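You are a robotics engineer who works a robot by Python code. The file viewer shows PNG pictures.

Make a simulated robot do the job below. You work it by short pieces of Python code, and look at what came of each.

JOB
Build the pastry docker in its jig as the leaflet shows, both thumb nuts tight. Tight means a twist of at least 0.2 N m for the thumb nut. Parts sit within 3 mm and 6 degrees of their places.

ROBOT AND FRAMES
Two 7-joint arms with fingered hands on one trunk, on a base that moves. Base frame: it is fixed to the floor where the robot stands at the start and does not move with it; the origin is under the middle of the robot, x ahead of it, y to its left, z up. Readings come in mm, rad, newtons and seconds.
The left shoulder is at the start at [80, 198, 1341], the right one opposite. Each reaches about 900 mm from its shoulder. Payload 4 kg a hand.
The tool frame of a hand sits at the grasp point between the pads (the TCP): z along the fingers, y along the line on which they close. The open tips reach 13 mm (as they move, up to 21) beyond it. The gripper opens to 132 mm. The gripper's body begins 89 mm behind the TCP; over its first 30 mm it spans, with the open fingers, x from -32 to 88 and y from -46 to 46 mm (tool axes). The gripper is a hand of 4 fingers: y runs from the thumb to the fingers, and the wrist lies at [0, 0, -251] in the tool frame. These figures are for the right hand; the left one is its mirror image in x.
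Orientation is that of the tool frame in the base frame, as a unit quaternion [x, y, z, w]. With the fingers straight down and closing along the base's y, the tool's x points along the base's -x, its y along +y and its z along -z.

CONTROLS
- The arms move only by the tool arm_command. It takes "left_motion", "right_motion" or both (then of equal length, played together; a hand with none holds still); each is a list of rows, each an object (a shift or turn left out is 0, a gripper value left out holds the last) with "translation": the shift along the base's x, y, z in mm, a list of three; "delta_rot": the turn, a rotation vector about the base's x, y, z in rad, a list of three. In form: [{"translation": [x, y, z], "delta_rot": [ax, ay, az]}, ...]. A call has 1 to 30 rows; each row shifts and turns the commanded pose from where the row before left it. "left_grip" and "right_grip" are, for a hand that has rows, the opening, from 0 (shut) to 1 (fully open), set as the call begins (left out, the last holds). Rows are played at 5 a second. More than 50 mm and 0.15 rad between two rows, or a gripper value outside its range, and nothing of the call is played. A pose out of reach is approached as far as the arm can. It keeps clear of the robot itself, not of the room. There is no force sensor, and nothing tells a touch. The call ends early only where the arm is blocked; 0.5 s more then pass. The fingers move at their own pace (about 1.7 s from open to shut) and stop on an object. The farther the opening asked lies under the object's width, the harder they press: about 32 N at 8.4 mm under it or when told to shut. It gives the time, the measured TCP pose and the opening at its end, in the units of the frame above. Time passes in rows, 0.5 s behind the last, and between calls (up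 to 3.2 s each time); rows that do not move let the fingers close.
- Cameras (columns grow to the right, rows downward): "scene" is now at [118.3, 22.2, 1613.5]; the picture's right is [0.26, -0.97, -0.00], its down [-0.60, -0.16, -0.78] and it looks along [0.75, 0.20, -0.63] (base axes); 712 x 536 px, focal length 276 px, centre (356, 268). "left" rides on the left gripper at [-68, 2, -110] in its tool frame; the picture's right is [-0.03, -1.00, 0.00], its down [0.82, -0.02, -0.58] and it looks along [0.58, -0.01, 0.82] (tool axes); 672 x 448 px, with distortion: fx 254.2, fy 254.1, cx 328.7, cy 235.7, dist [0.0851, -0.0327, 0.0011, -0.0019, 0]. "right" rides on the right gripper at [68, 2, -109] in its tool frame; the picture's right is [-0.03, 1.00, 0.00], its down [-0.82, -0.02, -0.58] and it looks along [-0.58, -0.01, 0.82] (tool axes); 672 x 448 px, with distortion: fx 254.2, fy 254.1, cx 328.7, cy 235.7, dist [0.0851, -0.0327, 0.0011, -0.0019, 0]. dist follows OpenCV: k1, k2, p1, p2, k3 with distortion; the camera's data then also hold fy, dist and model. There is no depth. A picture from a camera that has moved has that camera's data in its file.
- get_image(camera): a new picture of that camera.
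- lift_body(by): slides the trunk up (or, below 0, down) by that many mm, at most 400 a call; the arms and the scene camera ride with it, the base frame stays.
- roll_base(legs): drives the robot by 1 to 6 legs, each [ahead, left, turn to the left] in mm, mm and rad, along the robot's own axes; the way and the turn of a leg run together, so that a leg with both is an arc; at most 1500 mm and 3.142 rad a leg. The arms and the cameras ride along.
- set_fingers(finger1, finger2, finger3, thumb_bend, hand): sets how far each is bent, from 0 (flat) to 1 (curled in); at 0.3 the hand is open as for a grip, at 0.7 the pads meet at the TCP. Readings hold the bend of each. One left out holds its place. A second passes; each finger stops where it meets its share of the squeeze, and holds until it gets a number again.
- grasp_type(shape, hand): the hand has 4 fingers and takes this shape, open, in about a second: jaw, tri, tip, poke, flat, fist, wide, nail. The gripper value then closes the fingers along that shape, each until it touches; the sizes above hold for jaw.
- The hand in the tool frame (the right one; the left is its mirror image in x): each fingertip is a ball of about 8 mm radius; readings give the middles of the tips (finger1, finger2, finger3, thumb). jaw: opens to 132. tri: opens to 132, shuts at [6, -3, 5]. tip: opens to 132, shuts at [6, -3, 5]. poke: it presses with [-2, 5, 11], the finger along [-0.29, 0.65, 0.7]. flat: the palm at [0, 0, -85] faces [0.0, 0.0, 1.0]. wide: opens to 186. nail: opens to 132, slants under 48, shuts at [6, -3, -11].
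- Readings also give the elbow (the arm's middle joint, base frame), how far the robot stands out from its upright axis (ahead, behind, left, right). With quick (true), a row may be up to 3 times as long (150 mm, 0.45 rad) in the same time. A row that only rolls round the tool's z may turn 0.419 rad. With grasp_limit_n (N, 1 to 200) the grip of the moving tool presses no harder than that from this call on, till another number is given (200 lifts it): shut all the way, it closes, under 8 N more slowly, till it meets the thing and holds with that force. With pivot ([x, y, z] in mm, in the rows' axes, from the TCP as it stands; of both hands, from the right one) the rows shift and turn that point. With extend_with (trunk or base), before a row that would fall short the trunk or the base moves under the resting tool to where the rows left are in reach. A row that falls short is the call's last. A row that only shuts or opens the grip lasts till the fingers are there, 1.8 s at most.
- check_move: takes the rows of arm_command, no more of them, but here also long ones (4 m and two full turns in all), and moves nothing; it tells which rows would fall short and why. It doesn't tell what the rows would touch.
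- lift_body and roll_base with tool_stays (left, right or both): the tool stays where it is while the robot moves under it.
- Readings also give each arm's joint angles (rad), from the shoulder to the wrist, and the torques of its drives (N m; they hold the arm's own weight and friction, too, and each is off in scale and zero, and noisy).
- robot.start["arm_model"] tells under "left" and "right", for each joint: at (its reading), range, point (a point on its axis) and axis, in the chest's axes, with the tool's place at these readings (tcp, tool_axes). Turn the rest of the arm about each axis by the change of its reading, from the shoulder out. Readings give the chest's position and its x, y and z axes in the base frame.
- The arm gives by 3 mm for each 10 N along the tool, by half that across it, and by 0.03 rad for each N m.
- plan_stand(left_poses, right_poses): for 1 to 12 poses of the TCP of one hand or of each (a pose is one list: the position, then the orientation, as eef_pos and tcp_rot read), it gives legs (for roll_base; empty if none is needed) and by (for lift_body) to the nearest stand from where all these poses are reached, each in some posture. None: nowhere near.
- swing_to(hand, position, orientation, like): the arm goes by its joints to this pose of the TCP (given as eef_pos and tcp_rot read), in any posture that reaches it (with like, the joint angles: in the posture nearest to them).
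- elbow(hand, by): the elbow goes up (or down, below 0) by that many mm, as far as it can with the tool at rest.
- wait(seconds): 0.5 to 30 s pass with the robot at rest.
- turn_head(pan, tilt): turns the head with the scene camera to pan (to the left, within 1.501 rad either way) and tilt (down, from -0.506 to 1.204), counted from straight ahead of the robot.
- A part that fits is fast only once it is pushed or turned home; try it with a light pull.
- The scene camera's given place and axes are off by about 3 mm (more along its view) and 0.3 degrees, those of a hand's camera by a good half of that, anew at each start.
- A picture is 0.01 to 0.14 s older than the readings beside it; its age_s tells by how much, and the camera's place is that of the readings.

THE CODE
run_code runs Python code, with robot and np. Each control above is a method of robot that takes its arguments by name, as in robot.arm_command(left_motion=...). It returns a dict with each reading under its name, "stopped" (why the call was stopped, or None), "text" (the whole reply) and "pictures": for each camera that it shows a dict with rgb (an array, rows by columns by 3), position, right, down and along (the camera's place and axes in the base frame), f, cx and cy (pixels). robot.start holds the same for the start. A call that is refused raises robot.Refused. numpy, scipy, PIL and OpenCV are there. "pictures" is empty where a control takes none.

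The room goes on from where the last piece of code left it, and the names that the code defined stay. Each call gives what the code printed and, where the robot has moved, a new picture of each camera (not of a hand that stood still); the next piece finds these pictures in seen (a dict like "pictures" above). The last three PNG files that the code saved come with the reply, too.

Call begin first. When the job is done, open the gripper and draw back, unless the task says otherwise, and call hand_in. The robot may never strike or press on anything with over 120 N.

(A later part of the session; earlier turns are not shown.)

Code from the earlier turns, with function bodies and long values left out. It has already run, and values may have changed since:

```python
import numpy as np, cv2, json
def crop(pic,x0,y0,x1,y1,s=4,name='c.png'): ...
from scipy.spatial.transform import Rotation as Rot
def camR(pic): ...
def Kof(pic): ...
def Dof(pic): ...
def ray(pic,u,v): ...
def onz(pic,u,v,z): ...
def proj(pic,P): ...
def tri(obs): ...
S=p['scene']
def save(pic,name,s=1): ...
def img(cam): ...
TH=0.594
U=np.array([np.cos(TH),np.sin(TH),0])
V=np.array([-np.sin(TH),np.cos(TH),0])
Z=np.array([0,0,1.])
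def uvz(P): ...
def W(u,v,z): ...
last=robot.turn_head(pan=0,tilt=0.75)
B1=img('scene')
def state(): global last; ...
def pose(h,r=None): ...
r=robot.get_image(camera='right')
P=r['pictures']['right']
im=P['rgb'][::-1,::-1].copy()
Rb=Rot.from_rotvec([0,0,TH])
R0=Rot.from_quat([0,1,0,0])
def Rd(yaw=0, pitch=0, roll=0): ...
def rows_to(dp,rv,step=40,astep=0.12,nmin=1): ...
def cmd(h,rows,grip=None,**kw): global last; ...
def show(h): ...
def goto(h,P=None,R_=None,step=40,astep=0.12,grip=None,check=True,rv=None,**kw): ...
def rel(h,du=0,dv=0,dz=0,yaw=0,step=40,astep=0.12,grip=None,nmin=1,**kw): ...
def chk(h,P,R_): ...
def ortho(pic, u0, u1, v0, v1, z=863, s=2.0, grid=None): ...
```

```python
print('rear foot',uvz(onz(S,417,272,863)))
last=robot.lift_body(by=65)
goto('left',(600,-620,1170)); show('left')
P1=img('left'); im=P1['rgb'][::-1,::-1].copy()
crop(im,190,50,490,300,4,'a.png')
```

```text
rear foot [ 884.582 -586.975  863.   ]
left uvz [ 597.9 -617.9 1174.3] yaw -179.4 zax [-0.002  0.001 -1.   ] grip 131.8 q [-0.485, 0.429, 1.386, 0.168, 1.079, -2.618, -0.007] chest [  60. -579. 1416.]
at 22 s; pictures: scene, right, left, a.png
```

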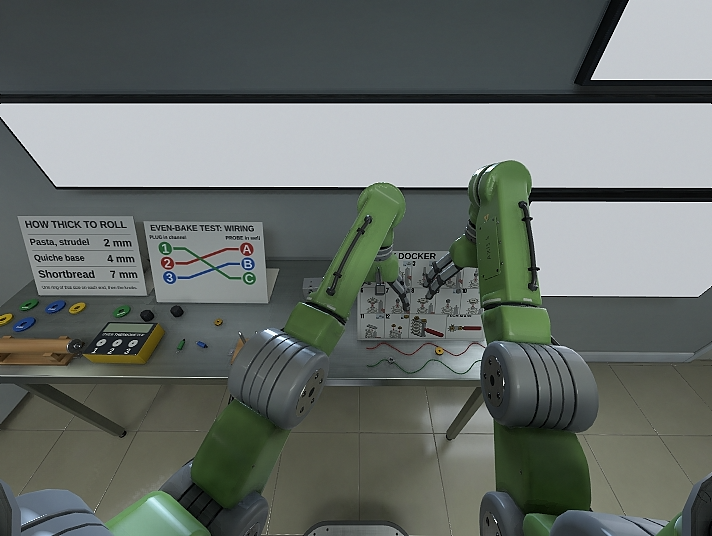

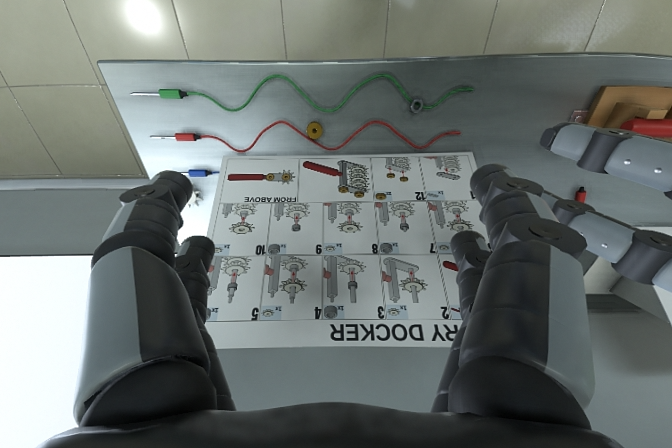

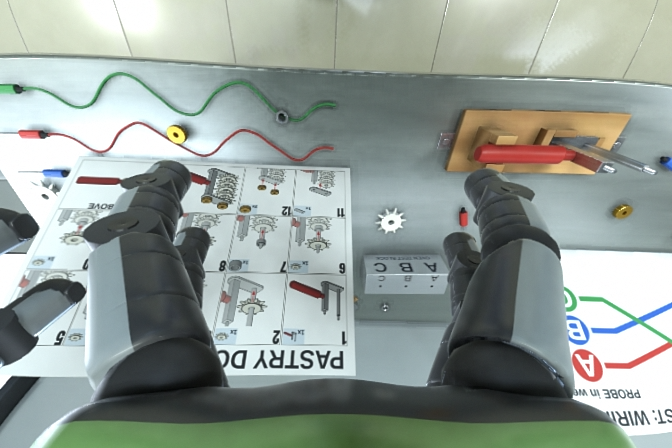

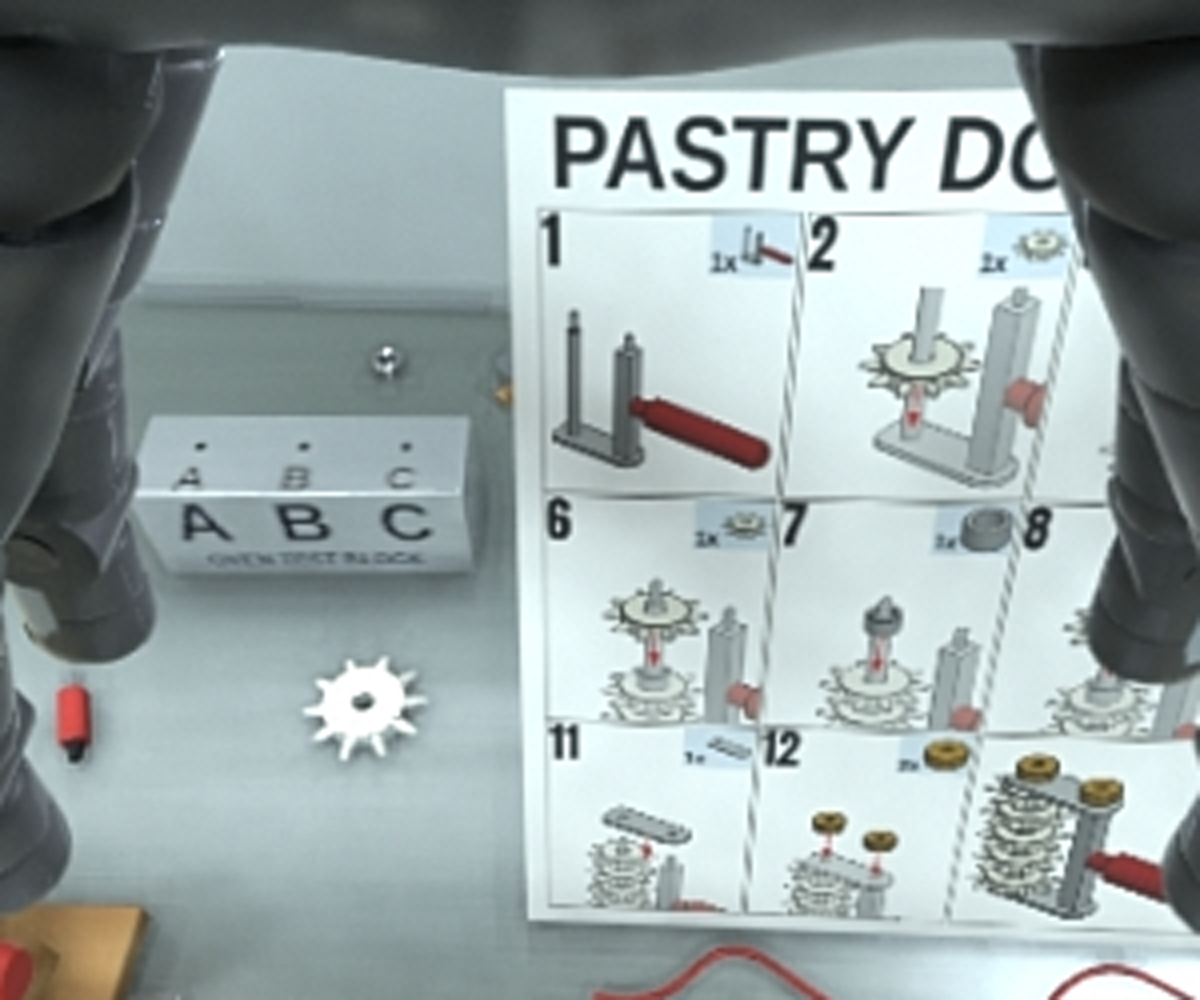

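```python
goto('left',(620,-520,1215)); goto('right',(620,-900,1215)); show('left');show('right')
last=robot.roll_base(legs=[[170,0,0]]); show('left');show('right')
P1=img('left');P2=img('right')
save(ortho(P1,550,1150,-1000,-100,s=1.4,grid=50),'a.png')
save(ortho(P2,550,1150,-1250,-450,s=1.4,grid=50),'b.png')
```

```text
left uvz [ 621.4 -521.  1212.4] yaw -179.4 zax [-0.002  0.001 -1.   ] grip 131.8 q [-0.291, 0.447, 1.515, 0.079, 1.216, -2.775, -0.063] chest [  60. -579. 1414.]
right uvz [ 619.7 -900.6 1214.2] yaw 0.5 zax [-0.003  0.005 -1.   ] grip 132.2 q [0.267, 0.417, 1.562, 0.073, 1.873, 2.836, 0.033] chest [  60. -579. 1414.]
left uvz [ 793.3 -521.4 1211.6] yaw -179.5 zax [-0.004 -0.001 -1.   ] grip 131.8 q [-0.291, 0.449, 1.513, 0.077, 1.216, -2.775, -0.063] chest [ 232. -575. 1413.]
right uvz [ 790.8 -900.3 1215.8] yaw 0.4 zax [-0.004  0.001 -1.   ] grip 132.2 q [0.265, 0.41, 1.567, 0.079, 1.871, 2.834, 0.035] chest [ 232. -575. 1413.]
at 27 s; pictures: scene, right, left, a.png, b.png
```

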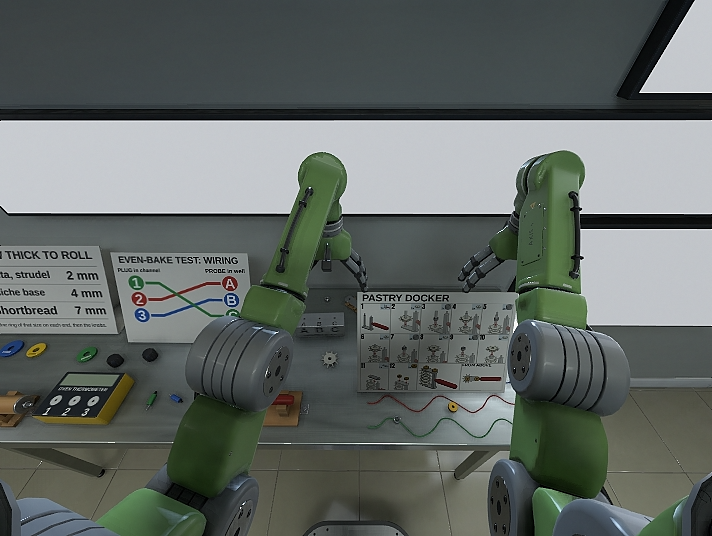

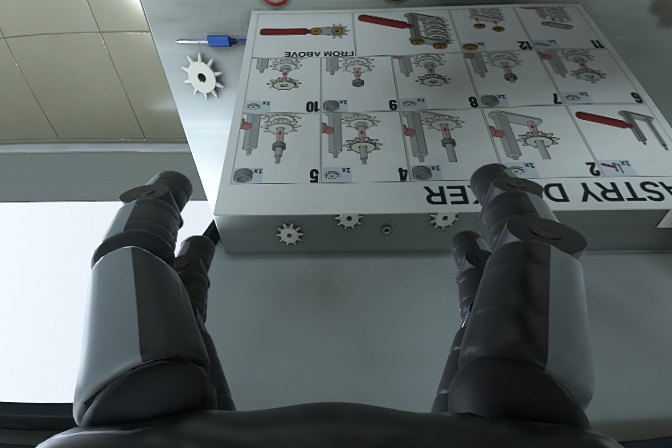

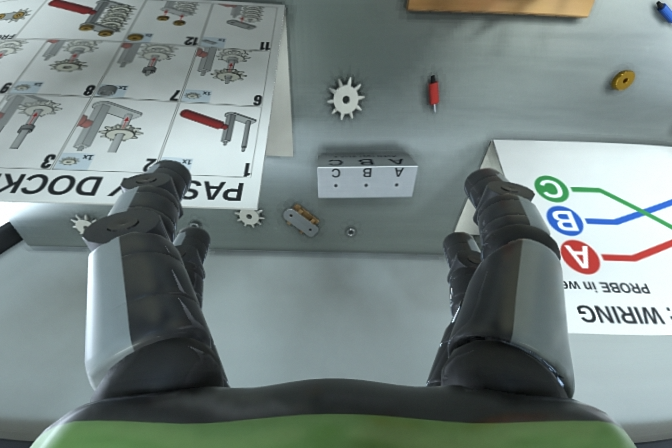

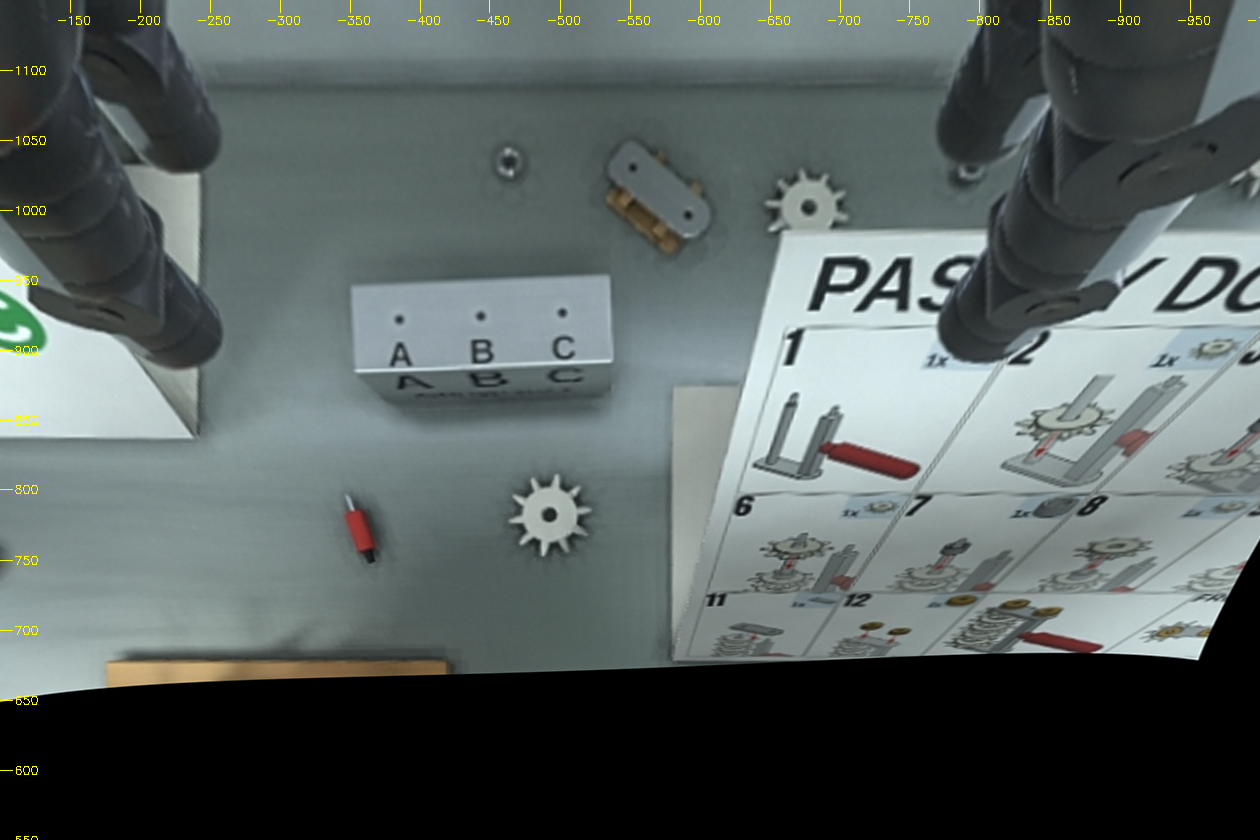

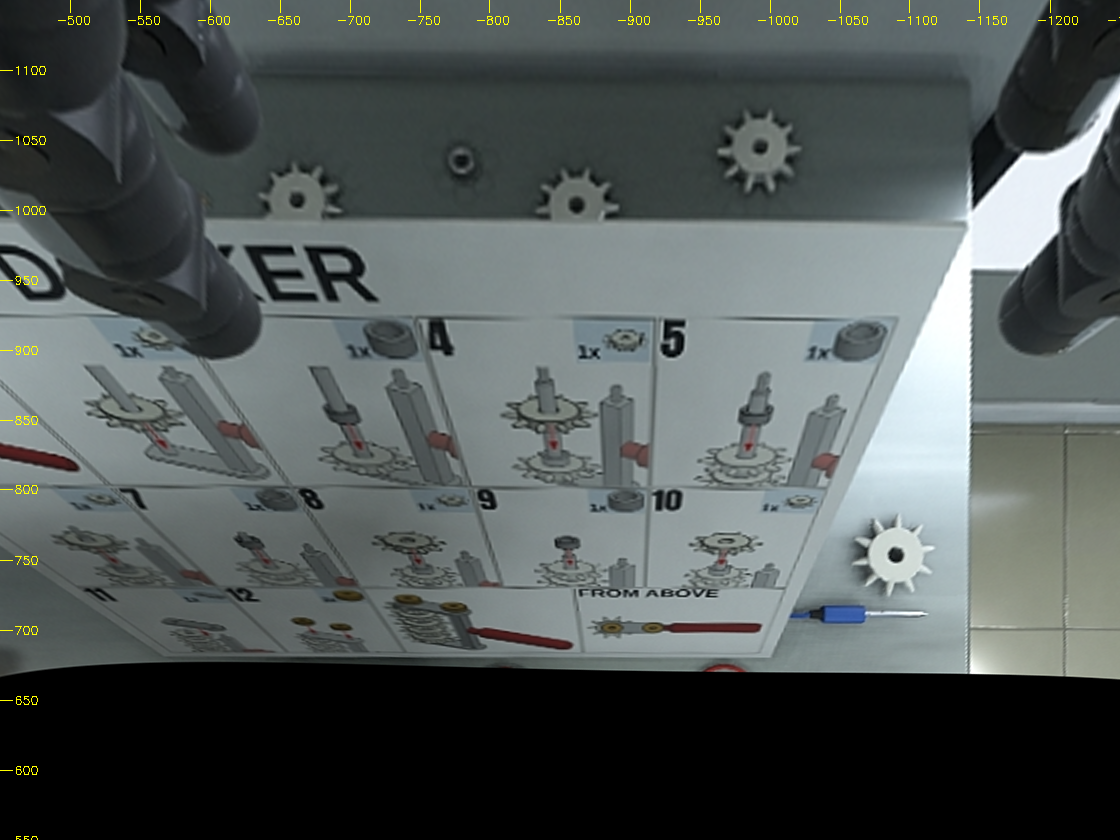

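```python
print('leaf TL',uvz(tri([(P1,260,208),(S,300+663/5,190+153/5)])[0]))
print('leaf TR',uvz(tri([(P2,215,215),(S,300+1137/5,190+68/5)])[0]))
last=robot.roll_base(legs=[[90,0,0]])
goto('left',(960,-500,1210)); goto('right',(960,-820,1210)); show('left');show('right')
P3=img('left');P4=img('right')
save(ortho(P3,820,1120,-800,-200,s=2,grid=50),'a.png')
save(ortho(P4,820,1120,-1160,-560,s=2,grid=50),'b.png')
```

```text
leaf TL [ 825.016 -572.24  1143.467]
leaf TR [ 831.878 -996.03  1137.38 ]
left uvz [ 959.8 -497.4 1209.4] yaw -179.6 zax [-0.002  0.001 -1.   ] grip 131.8 q [-0.218, 0.806, 0.99, 0.201, 1.107, -2.651, -0.246] chest [ 324. -575. 1414.]
right uvz [ 956.3 -818.3 1208.6] yaw 0.4 zax [-0.006 -0.    -1.   ] grip 132.2 q [0.091, 0.71, 1.073, 0.258, 1.908, 2.794, 0.248] chest [ 324. -575. 1414.]
at 32 s; pictures: scene, right, left, a.png, b.png
```

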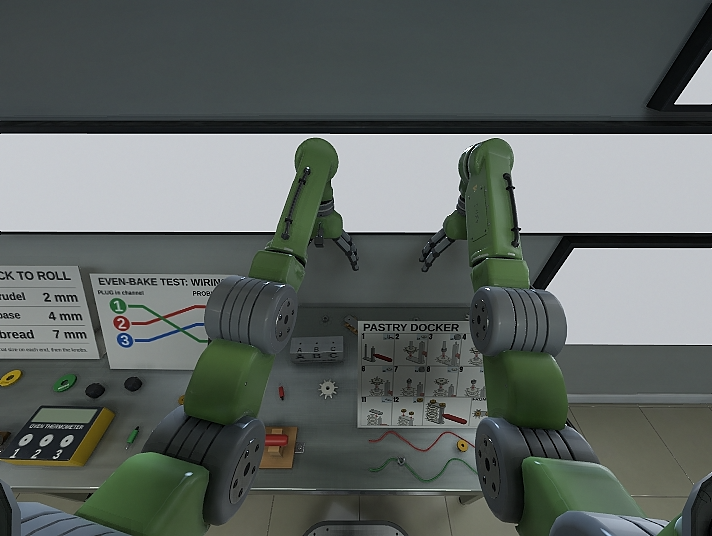

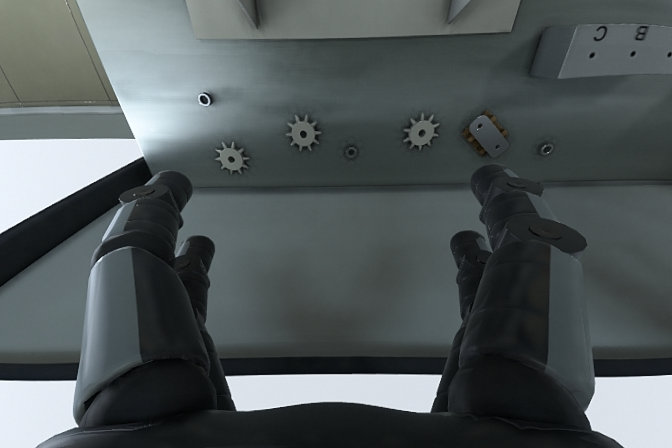

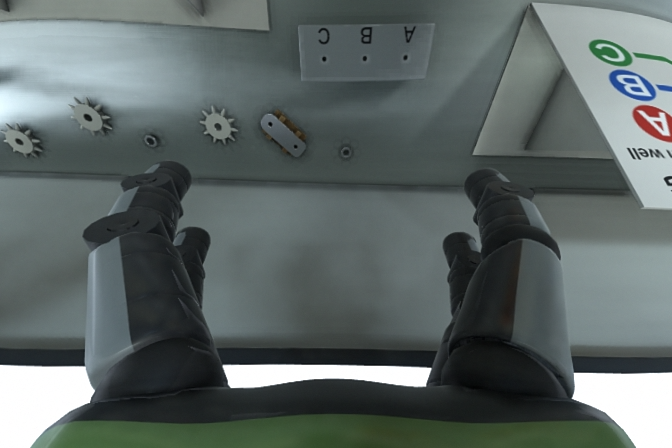

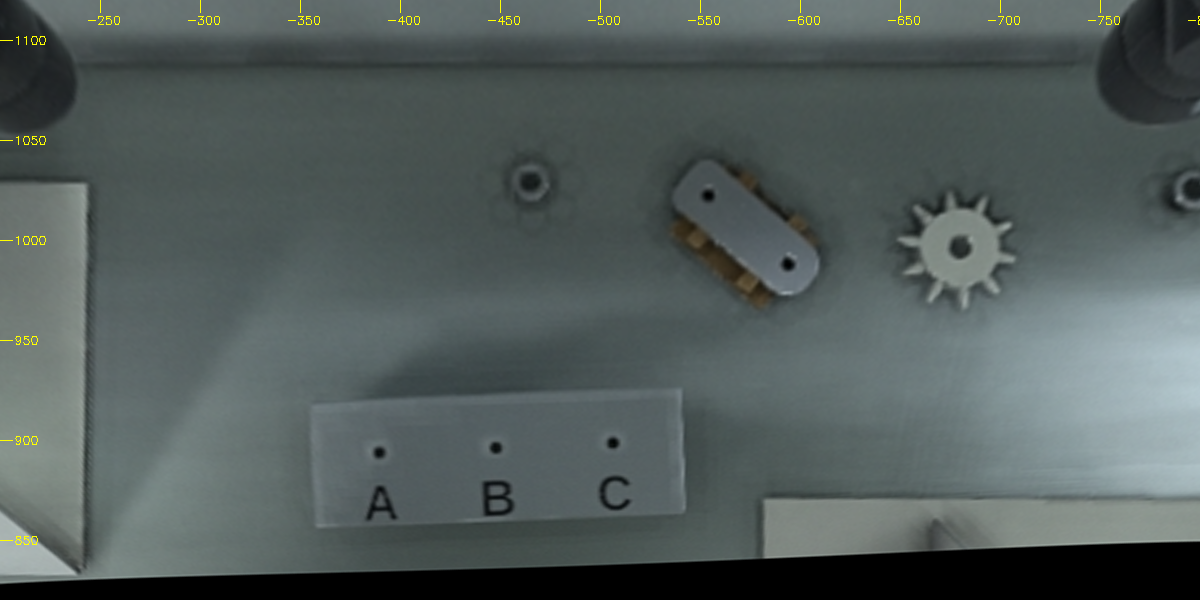

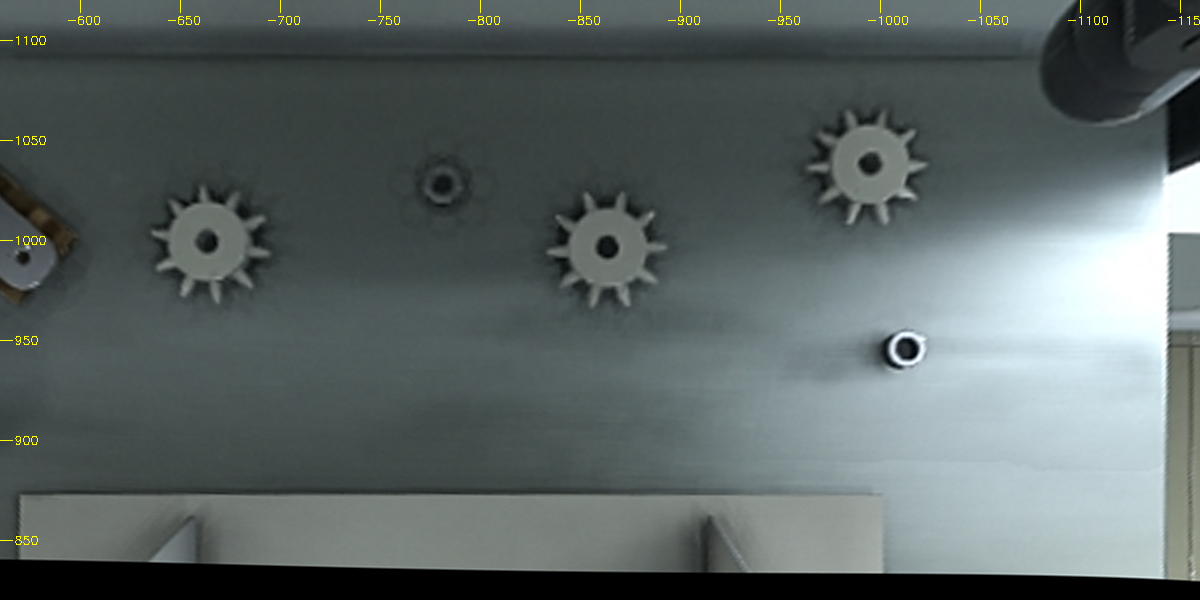

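```python
goto('left',(800,-400,1215)); goto('right',(800,-800,1215))
def grip(h,g,**kw):
    return cmd(h,[{"translation":[0,0,0]}],g,**kw)
ims=[]
for sh in ['jaw','tri','tip','nail']:
    last=robot.grasp_type(shape=sh,hand='right')
    row=[]
    for g in [1,0.5,0.35,0.2,0.1,0.0]:
        grip('right',g)
        print(sh,g,last['right_grip_width'],last['right_bend'],last['right_fingertips'])
        if g in (0.5,0.2): row.append(img('right')['rgb'])
    ims.append(np.hstack(row))
save(np.vstack(ims[:2]),'a.png');save(np.vstack(ims[2:]),'b.png')
```

```text
jaw 1 132.2 [0.3, 0.3, 0.3, 0.3] [[18.6, 73.4, 4.6], [-17.3, 73.8, 4.8], [-18.4, -74.0, 5.5], [18.6, -73.8, 5.1]]
jaw 0.5 67.0 [0.51, 0.51, 0.51, 0.49] [[18.4, 39.1, 4.7], [-17.4, 39.1, 6.0], [-18.3, -39.3, 5.0], [17.7, -43.8, 5.9]]
jaw 0.35 45.1 [0.56, 0.56, 0.56, 0.57] [[17.8, 29.1, 4.8], [-18.6, 29.9, 5.3], [-17.7, -29.8, 4.3], [18.1, -31.2, 6.6]]
jaw 0.2 25.4 [0.62, 0.62, 0.62, 0.63] [[18.9, 21.1, 4.9], [-17.5, 21.4, 4.1], [-17.7, -20.4, 4.8], [17.9, -20.0, 6.2]]
jaw 0.1 12.2 [0.68, 0.69, 0.69, 0.66] [[17.9, 12.0, 3.8], [-17.8, 11.1, 3.9], [-17.2, -10.7, 4.0], [17.7, -11.8, 3.8]]
jaw 0.0 0.0 [0.71, 0.71, 0.71, 0.7] [[18.6, 6.3, 4.7], [-18.3, 4.4, 5.5], [-17.9, -4.9, 4.9], [18.1, -3.5, 4.6]]
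tri 1 131.8 [0.3, 0.3, 0.3, 0.3] [[18.1, 73.5, 5.4], [-17.7, 74.7, 5.6], [-18.0, -74.4, 4.9], [17.4, -74.0, 5.1]]
tri 0.5 65.9 [0.5, 0.5, 0.5, 0.5] [[18.0, 41.2, 6.3], [-17.3, 40.7, 4.8], [-18.2, -41.1, 5.0], [17.5, -41.0, 4.7]]
tri 0.35 45.5 [0.56, 0.57, 0.57, 0.56] [[17.7, 29.6, 5.4], [-18.0, 30.5, 4.9], [-18.1, -29.2, 3.9], [17.8, -30.9, 5.6]]
tri 0.2 25.1 [0.63, 0.63, 0.63, 0.62] [[18.3, 18.8, 4.9], [-19.0, 20.0, 4.1], [-17.9, -19.7, 5.1], [18.3, -20.5, 5.1]]
tri 0.1 12.5 [0.67, 0.67, 0.67, 0.66] [[18.3, 14.3, 5.6], [-18.7, 13.5, 4.7], [-18.2, -14.2, 5.0], [18.0, -13.3, 4.6]]
tri 0.0 0.0 [0.71, 0.71, 0.71, 0.7] [[17.7, 5.0, 4.1], [-17.7, 5.0, 5.3], [-17.8, -5.0, 5.2], [17.9, -4.5, 4.2]]
tip 1 131.6 [0.3, 0.3, 0.3, 0.3] [[18.4, 74.4, 5.3], [-17.9, 73.7, 5.5], [-17.6, -73.7, 5.0], [18.1, -75.1, 5.8]]
tip 0.5 65.2 [0.5, 0.5, 0.5, 0.5] [[18.2, 41.2, 4.9], [-17.7, 40.2, 6.2], [-18.4, -39.9, 6.1], [18.2, -40.4, 5.9]]
tip 0.35 44.7 [0.57, 0.57, 0.57, 0.57] [[17.4, 29.3, 5.2], [-18.3, 29.3, 5.2], [-18.5, -29.9, 4.3], [17.8, -31.0, 6.0]]
tip 0.2 26.9 [0.62, 0.62, 0.62, 0.62] [[17.8, 20.6, 4.4], [-17.0, 21.6, 4.8], [-17.3, -21.5, 5.4], [18.4, -21.5, 4.6]]
tip 0.1 11.6 [0.69, 0.7, 0.7, 0.67] [[18.0, 11.0, 4.0], [-17.9, 10.6, 3.2], [-17.7, -10.3, 3.8], [18.0, -11.9, 4.4]]
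tip 0.0 0.1 [0.71, 0.71, 0.71, 0.7] [[17.8, 6.1, 5.4], [-18.5, 4.1, 5.5], [-18.3, -4.9, 5.9], [17.8, -4.3, 5.2]]
nail 1 130.4 [0.3, 0.3, 0.3, 0.31] [[18.3, 74.1, 4.8], [-18.1, 73.7, 4.8], [-17.3, -72.5, 5.6], [17.7, -74.6, 5.7]]
nail 0.5 66.4 [0.54, 0.54, 0.54, 0.45] [[17.5, 35.6, 1.8], [-17.9, 35.8, 1.7], [-18.4, -36.4, 1.7], [18.3, -38.0, 2.2]]
nail 0.35 47.3 [0.6, 0.6, 0.6, 0.42] [[18.3, 31.2, -9.4], [-17.7, 30.1, -10.0], [-18.1, -30.6, -10.1], [18.2, -30.9, -9.5]]
nail 0.2 25.7 [0.67, 0.68, 0.68, 0.52] [[16.8, 20.9, -10.8], [-17.9, 21.5, -11.2], [-17.6, -20.3, -10.5], [18.2, -21.4, -10.4]]
nail 0.1 11.1 [0.73, 0.73, 0.73, 0.56] [[18.2, 12.6, -11.7], [-18.2, 11.8, -11.9], [-17.6, -12.8, -10.8], [17.4, -14.5, -10.8]]
nail 0.0 0.0 [0.76, 0.76, 0.76, 0.86] [[18.0, 4.3, -12.0], [-18.2, 5.0, -12.1], [-17.3, -5.2, -12.2], [17.7, -4.6, -12.3]]
at 67 s; pictures: scene, right, left, a.png, b.png
```

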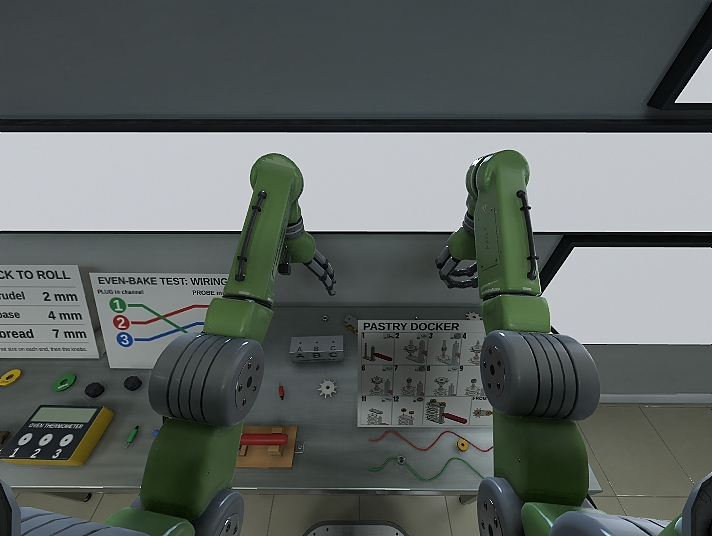

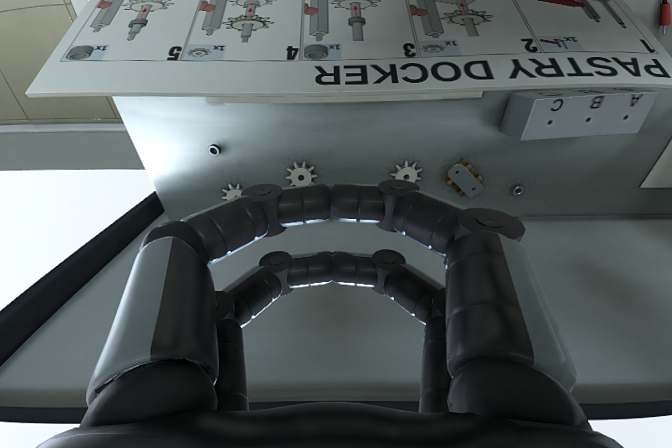

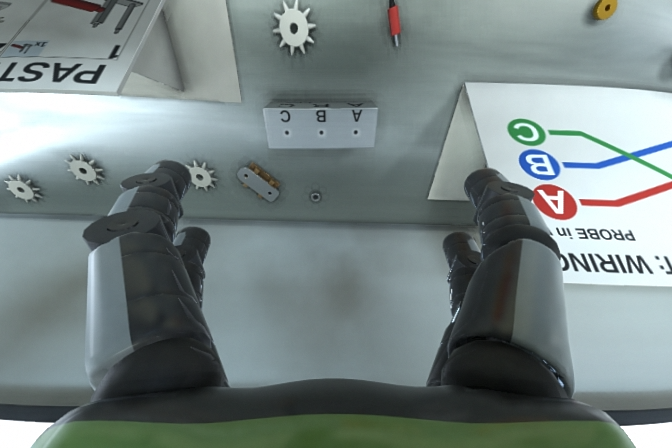

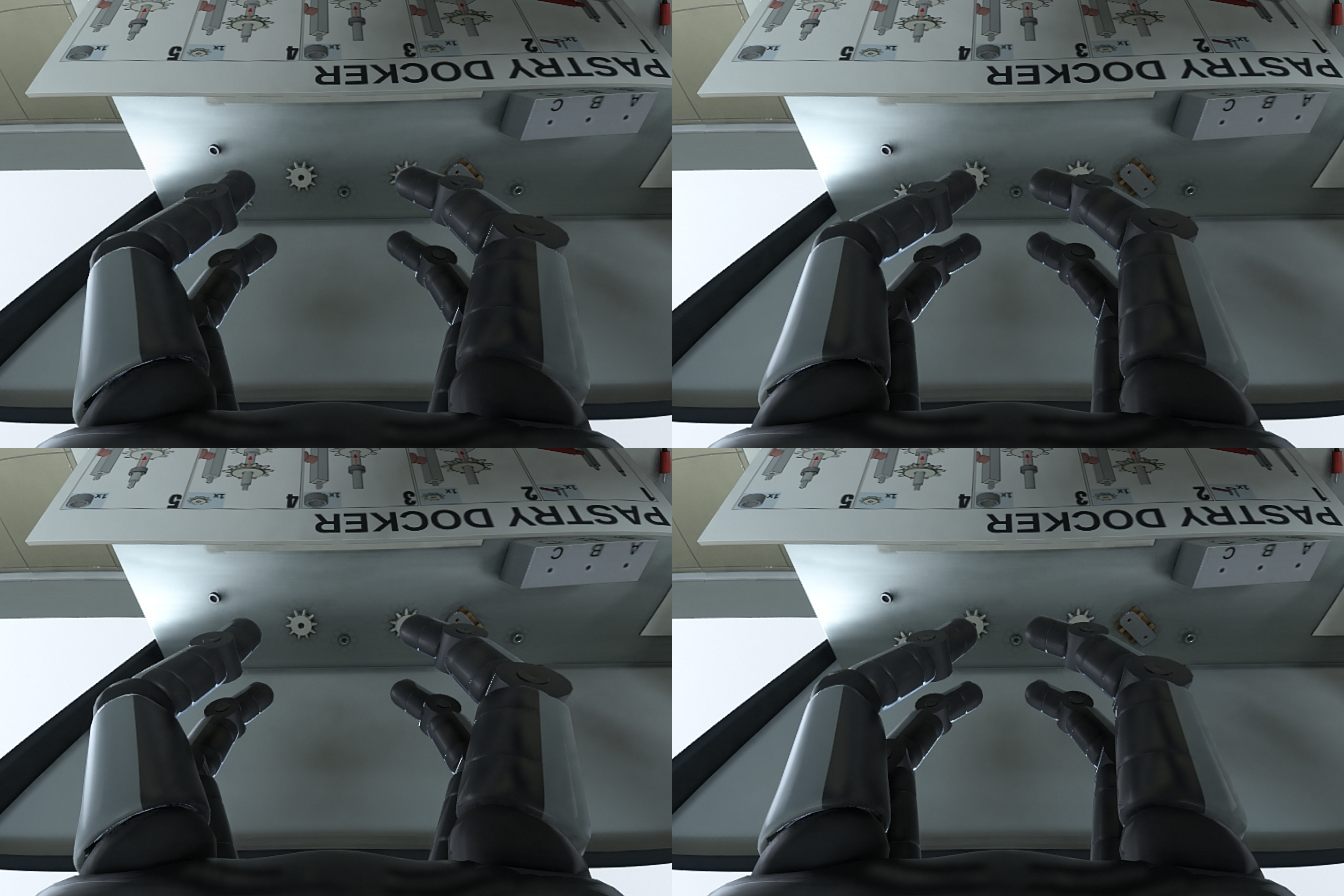

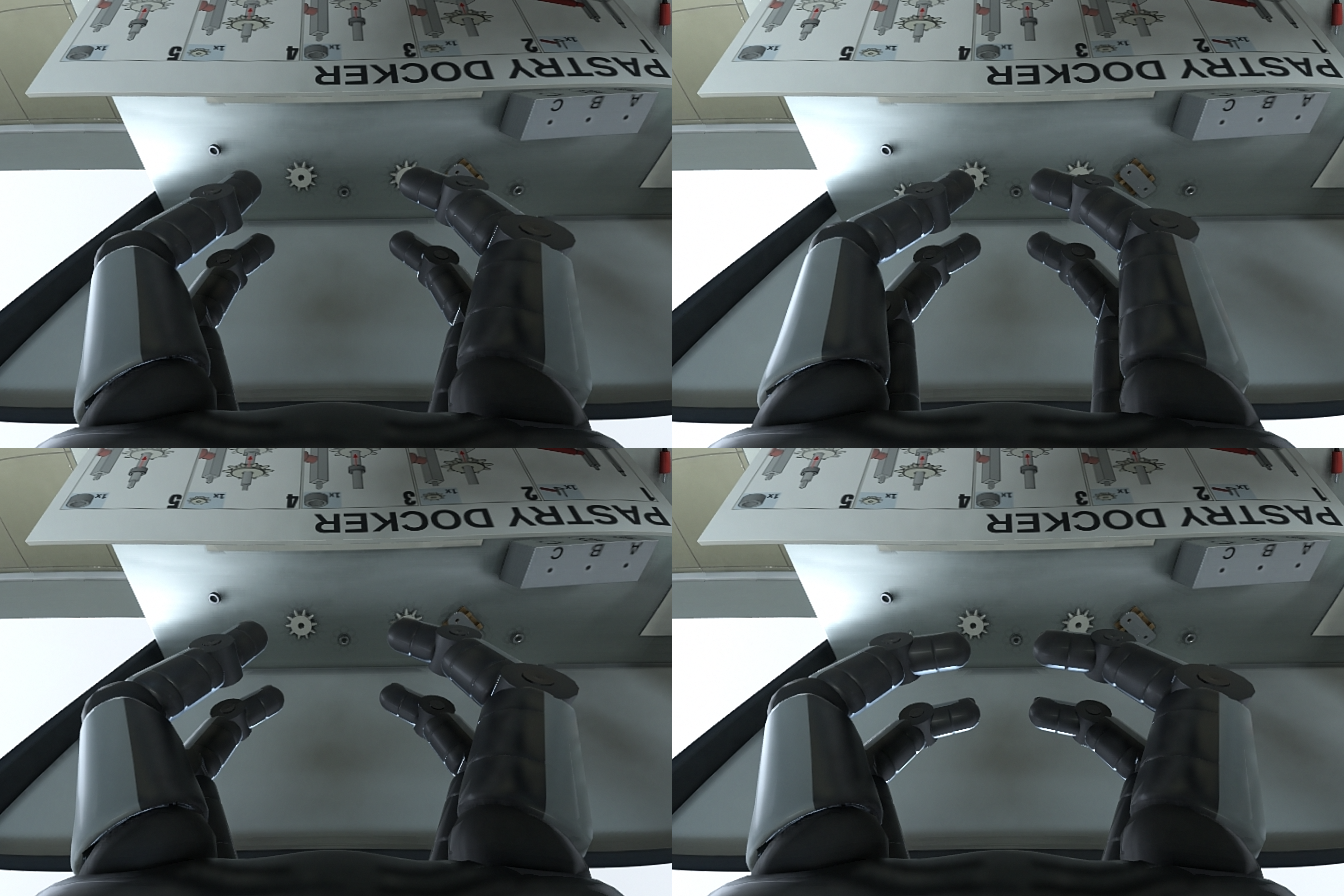

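```python
last=robot.grasp_type(shape='jaw',hand='right')
def basepos():
    x,y,hd=last['robot x, y, heading']; q=uvz(np.array([x,y,0.])); return q[0],q[1],hd
def base_to(u,v,**kw):
    global last
    u0,v0,hd=basepos(); d=W(u-u0,v-v0,0); c,s=np.cos(hd),np.sin(hd)
    dh=TH-hd
    last=robot.roll_base(legs=[[c*d[0]+s*d[1],-s*d[0]+c*d[1],dh if abs(dh)>0.015 else 0]],**kw)
    if last['stopped']: print('STOPPED',last['stopped'])
    print('base',np.round(basepos(),3))
base_to(150,-575); base_to(150,-100)
last=robot.lift_body(by=-60)
goto('right',(640,-240,1080),Rd(0)); show('right'); show('left')
last=robot.turn_head(pan=-0.1,tilt=1.0)
```

```text
base [ 143.813 -572.685    0.603]
base [ 151.105 -101.447    0.596]
right uvz [ 713.3 -341.3 1153.3] yaw 0.2 zax [-0.002 -0.001 -1.   ] grip 130.6 q [0.082, 0.319, 1.665, 0.082, 1.827, 2.882, 0.175] chest [ 158. -105. 1353.]
left uvz [ 708.3   24.  1151.3] yaw -180.0 zax [-0.002 -0.001 -1.   ] grip 131.8 q [-0.148, 0.3, 1.674, 0.091, 1.309, -2.875, -0.113] chest [ 158. -105. 1353.]
at 77 s; pictures: scene, right, left
```

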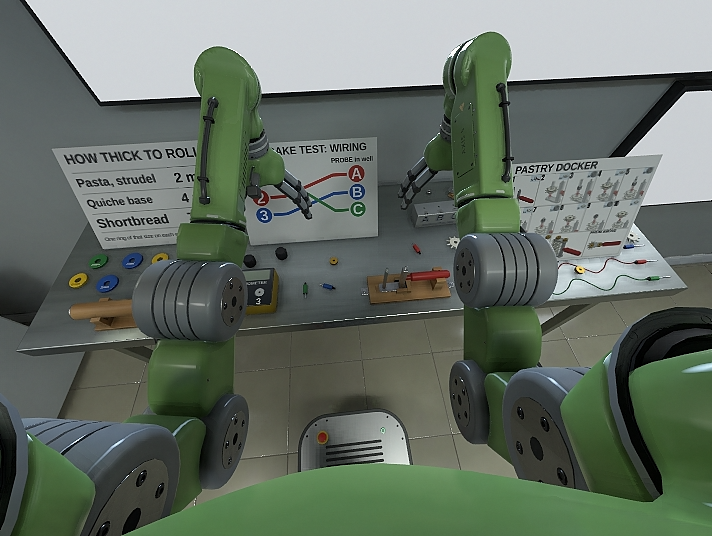

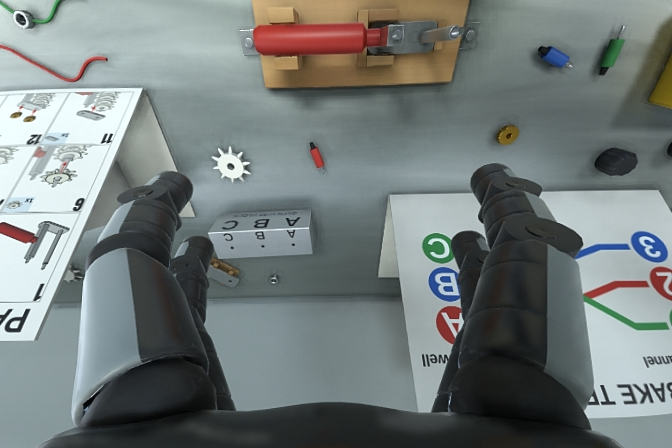

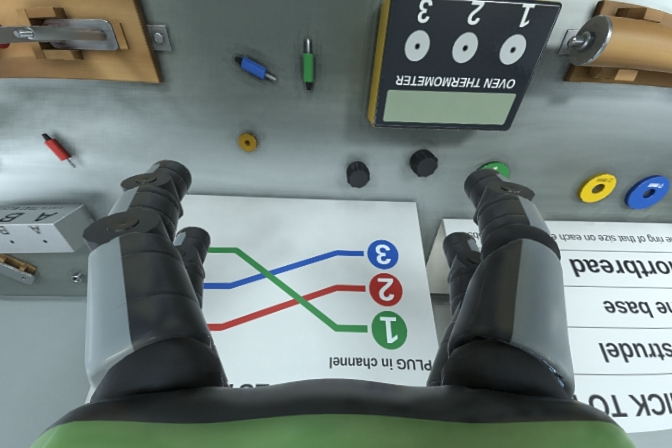

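```python
r=chk('right',(640,-240,1080),Rd(0)); print({k:v for k,v in r.items() if k!='text'})
r=chk('right',(713,-341,1080),Rd(0))
AM=robot.start['arm_model']
def fk(h,q,full=False):
    m=AM[h];T=np.eye(4);pts=[]
    for i in range(7):
        a=np.array(m['axis'][i]);a=a/np.linalg.norm(a);p_=np.array(m['point'][i])
        pts.append(T[:3,:3]@p_+T[:3,3])
        Rr=Rot.from_rotvec(a*(q[i]-m['at'][i])).as_matrix();Ti=np.eye(4);Ti[:3,:3]=Rr;Ti[:3,3]=p_-Rr@p_;T=T@Ti
    tcp=T[:3,:3]@np.array(m['tcp'])+T[:3,3];Rt=T[:3,:3]@np.array(m['tool_axes']).T
    return (tcp,Rt,np.array(pts)) if full else (tcp,Rt)
def armpts(h,r=None):
    r=r or last
    t,Rt,pts=fk(h,r[h+'_joint angles'],True);C=np.array(r['chest axes']).T;c=np.array(r['chest position'])
    return np.array([uvz(C@x+c) for x in list(pts)+[t]])
print(armpts('right'))
```

```text
right hand would fall short: row 1, 2 (row 1: joint 3, 4, 6 at its end (1 is at the shoulder); short by 70.0 mm and 0.0 rad; the last pose is in reach with the trunk moved by 50.0 mm; with extend_with the robot looks for a place from which the rows are in reach)
right fingertips at the last pose, as now bent (base frame): [[606.0, 212.0, 1075.0], [636.0, 233.0, 1076.0], [719.0, 110.0, 1076.0], [689.0, 90.0, 1076.0]]
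{'stopped': None, 'right hand would fall short': 'row 1, 2 (row 1: joint 3, 4, 6 at its end (1 is at the shoulder); short by 70.0 mm and 0.0 rad; the last pose is in reach with the trunk moved by 50.0 mm; with extend_with the robot looks for a place from which the rows are in reach)', 'right fingertips at the last pose, as now bent (base frame)': [[606.0, 212.0, 1075.0], [636.0, 233.0, 1076.0], [719.0, 110.0, 1076.0], [689.0, 90.0, 1076.0]], 'pictures': {}}
every row is in reach
right fingertips at the last pose, as now bent (base frame): [[723.0, 170.0, 1075.0], [753.0, 190.0, 1076.0], [836.0, 67.0, 1076.0], [806.0, 47.0, 1076.0]]
[[ 233.302 -302.23  1453.522]
 [ 233.309 -302.199 1353.422]
 [ 285.88  -306.446 1193.964]
 [ 424.896 -317.678 1294.186]
 [ 527.645 -325.991 1308.907]
 [ 709.535 -340.799 1407.568]
 [ 709.651 -340.841 1337.567]
 [ 709.915 -340.948 1156.263]]
at 77 s; pictures: scene
```

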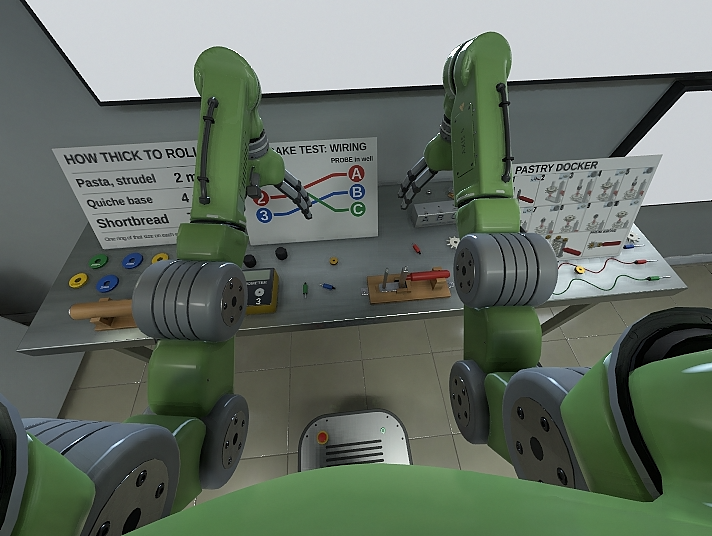

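```python
m=AM['right'];rg=np.array(m['range'])
res={}
for q2 in np.linspace(rg[1,0],rg[1,1],50):
  for q3 in np.linspace(rg[2,0],rg[2,1],30):
    for q4 in np.linspace(rg[3,0],rg[3,1],36):
        s=q2+q3+q4; pitch=np.degrees(np.arcsin(0.4762)+s-(0.3283+0.91682+0.81873))
        if pitch>28 or pitch<-75: continue
        _,_,pts=fk('right',[0,q2,q3,q4,0,0,0],True)
        key=(int(round(pts[5][0]/50)*50),int(round((pts[5][2]-251)/50)*50))
        a=res.setdefault(key,[999,-999]);a[0]=min(a[0],pitch);a[1]=max(a[1],pitch)
xs=range(250,751,50)
print('dz\\x ',' '.join('%8d'%x for x in xs))
for dz in range(-100,-751,-50):
    print('%5d'%dz,' '.join(('%4d%4d'%tuple(res[(x,dz)]) if (x,dz) in res else '       .') for x in xs))
```

```text
dz\x       250      300      350      400      450      500      550      600      650      700      750
 -100        .        .        .        .        .        .        .        .   26  27    6  26        .
 -150        .        .        .        .        .        .        .        .   22  27    2  27        .
 -200        .        .        .        .        .        .   26  26   21  26   19  27   -1  27        .
 -250        .        .        .        .        .        .   18  27   17  26   11  27   -5  27        .
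 -300        .        .        .        .        .   20  27   14  27   13  26    7  27   -9  26        .
 -350        .   23  27   23  27   22  27   17  26   12  27    6  27    5  27    3  27  -16  19        .
 -400   19  27   15  27   11  27   14  26    9  27    3  27    2  27    1  27   -4  23  -20  11        .
 -450   11  26    7  27    2  27    1  27    0  27   -4  27   -6  26   -7  24  -24  15  -20   2        .
 -500    2  24   -1  27   -5  27   -6  27  -12  26  -12  22  -10  21  -12  15  -28   7  -19  -9        .
 -550   -9  15  -17  16  -14  18  -15  18  -20  17  -17  14  -19   9  -36   4  -32  -4        .        .
 -600  -21   4  -26   7  -27   7  -28   7  -25   6  -22   5  -24   1  -40  -3  -31 -17        .        .
 -650  -38  -4  -39  -1  -36  -1  -33  -1  -30  -1  -31  -2  -44  -7  -39 -16        .        .        .
 -700  -51 -12  -44 -12  -41  -9  -38  -9  -39 -10  -51 -15  -47 -20        .        .        .        .
 -750  -52 -21  -49 -21  -46 -21  -48 -21  -59 -23  -55 -28        .        .        .        .        .
at 77 s; pictures: none, as the robot has not moved
```

```python
STD={'stopped','text','t','pictures','trunk travel left (down, up)','robot x, y, heading','stands out','chest position','chest axes','head pan, tilt'}
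class Short(Exception): pass
def extra(r):
    return {k:v for k,v in r.items() if k not in STD and not k.startswith(('left_','right_')) and 'allow a turn' not in k}
def cmd(h,rows,grip=None,check=True,**kw):
    global last
    for i in range(0,len(rows),30):
        a={h+'_motion':rows[i:i+30]}
        if check:
            c=robot.check_move(**a,**({'pivot':kw['pivot']} if 'pivot' in kw else {}))
            if 'every row is in reach' not in c['text']: raise Short(c['text'])
        if grip is not None: a[h+'_grip']=float(grip)
        last=robot.arm_command(**a,**kw)
        e=extra(last)
        if e: print('NOTE',e)
        if last['stopped']: print('STOPPED',last['stopped']); raise Short(last['stopped'])
    return last
def goto(h,P=None,R_=None,step=40,astep=0.12,grip=None,rv=None,**kw):
    p0,r0=pose(h)
    dp=np.zeros(3) if P is None else W(*P)-p0
    if rv is None: rv=np.zeros(3) if R_ is None else (R_*r0.inv()).as_rotvec()
    return cmd(h,rows_to(dp,rv,step,astep),grip,**kw)
def grip(h,g,**kw):
    return cmd(h,[{"translation":[0,0,0]}],g,check=False,**kw)
rel('right',dz=-100); rel('left',dz=-60)
last=robot.lift_body(by=last['trunk travel left (down, up)'][1]); show('right')
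goto('right',(620,-235,1080),Rd(0)); show('right'); show('left')
J=[img('right')]; crop(J[0],200,20,460,200,5,'a.png')
```

```text
right uvz [ 712.1 -339.1 1134.8] yaw 0.2 zax [-0.002 -0.001 -1.   ] grip 130.6 q [0.08, 0.101, 1.47, 0.422, 2.04, 2.644, 0.391] chest [ 157. -105. 1427.]
right uvz [ 620.3 -237.7 1078.8] yaw 0.2 zax [-0.003 -0.003 -1.   ] grip 130.6 q [-0.166, -0.433, 1.576, 0.852, 2.035, 2.649, 0.63] chest [ 156. -103. 1428.]
left uvz [ 703.7   23.6 1174.4] yaw -180.0 zax [-0.002 -0.001 -1.   ] grip 131.8 q [-0.148, 0.147, 1.567, 0.325, 1.225, -2.784, -0.197] chest [ 156. -103. 1428.]
at 82 s; pictures: scene, right, left, a.png
```

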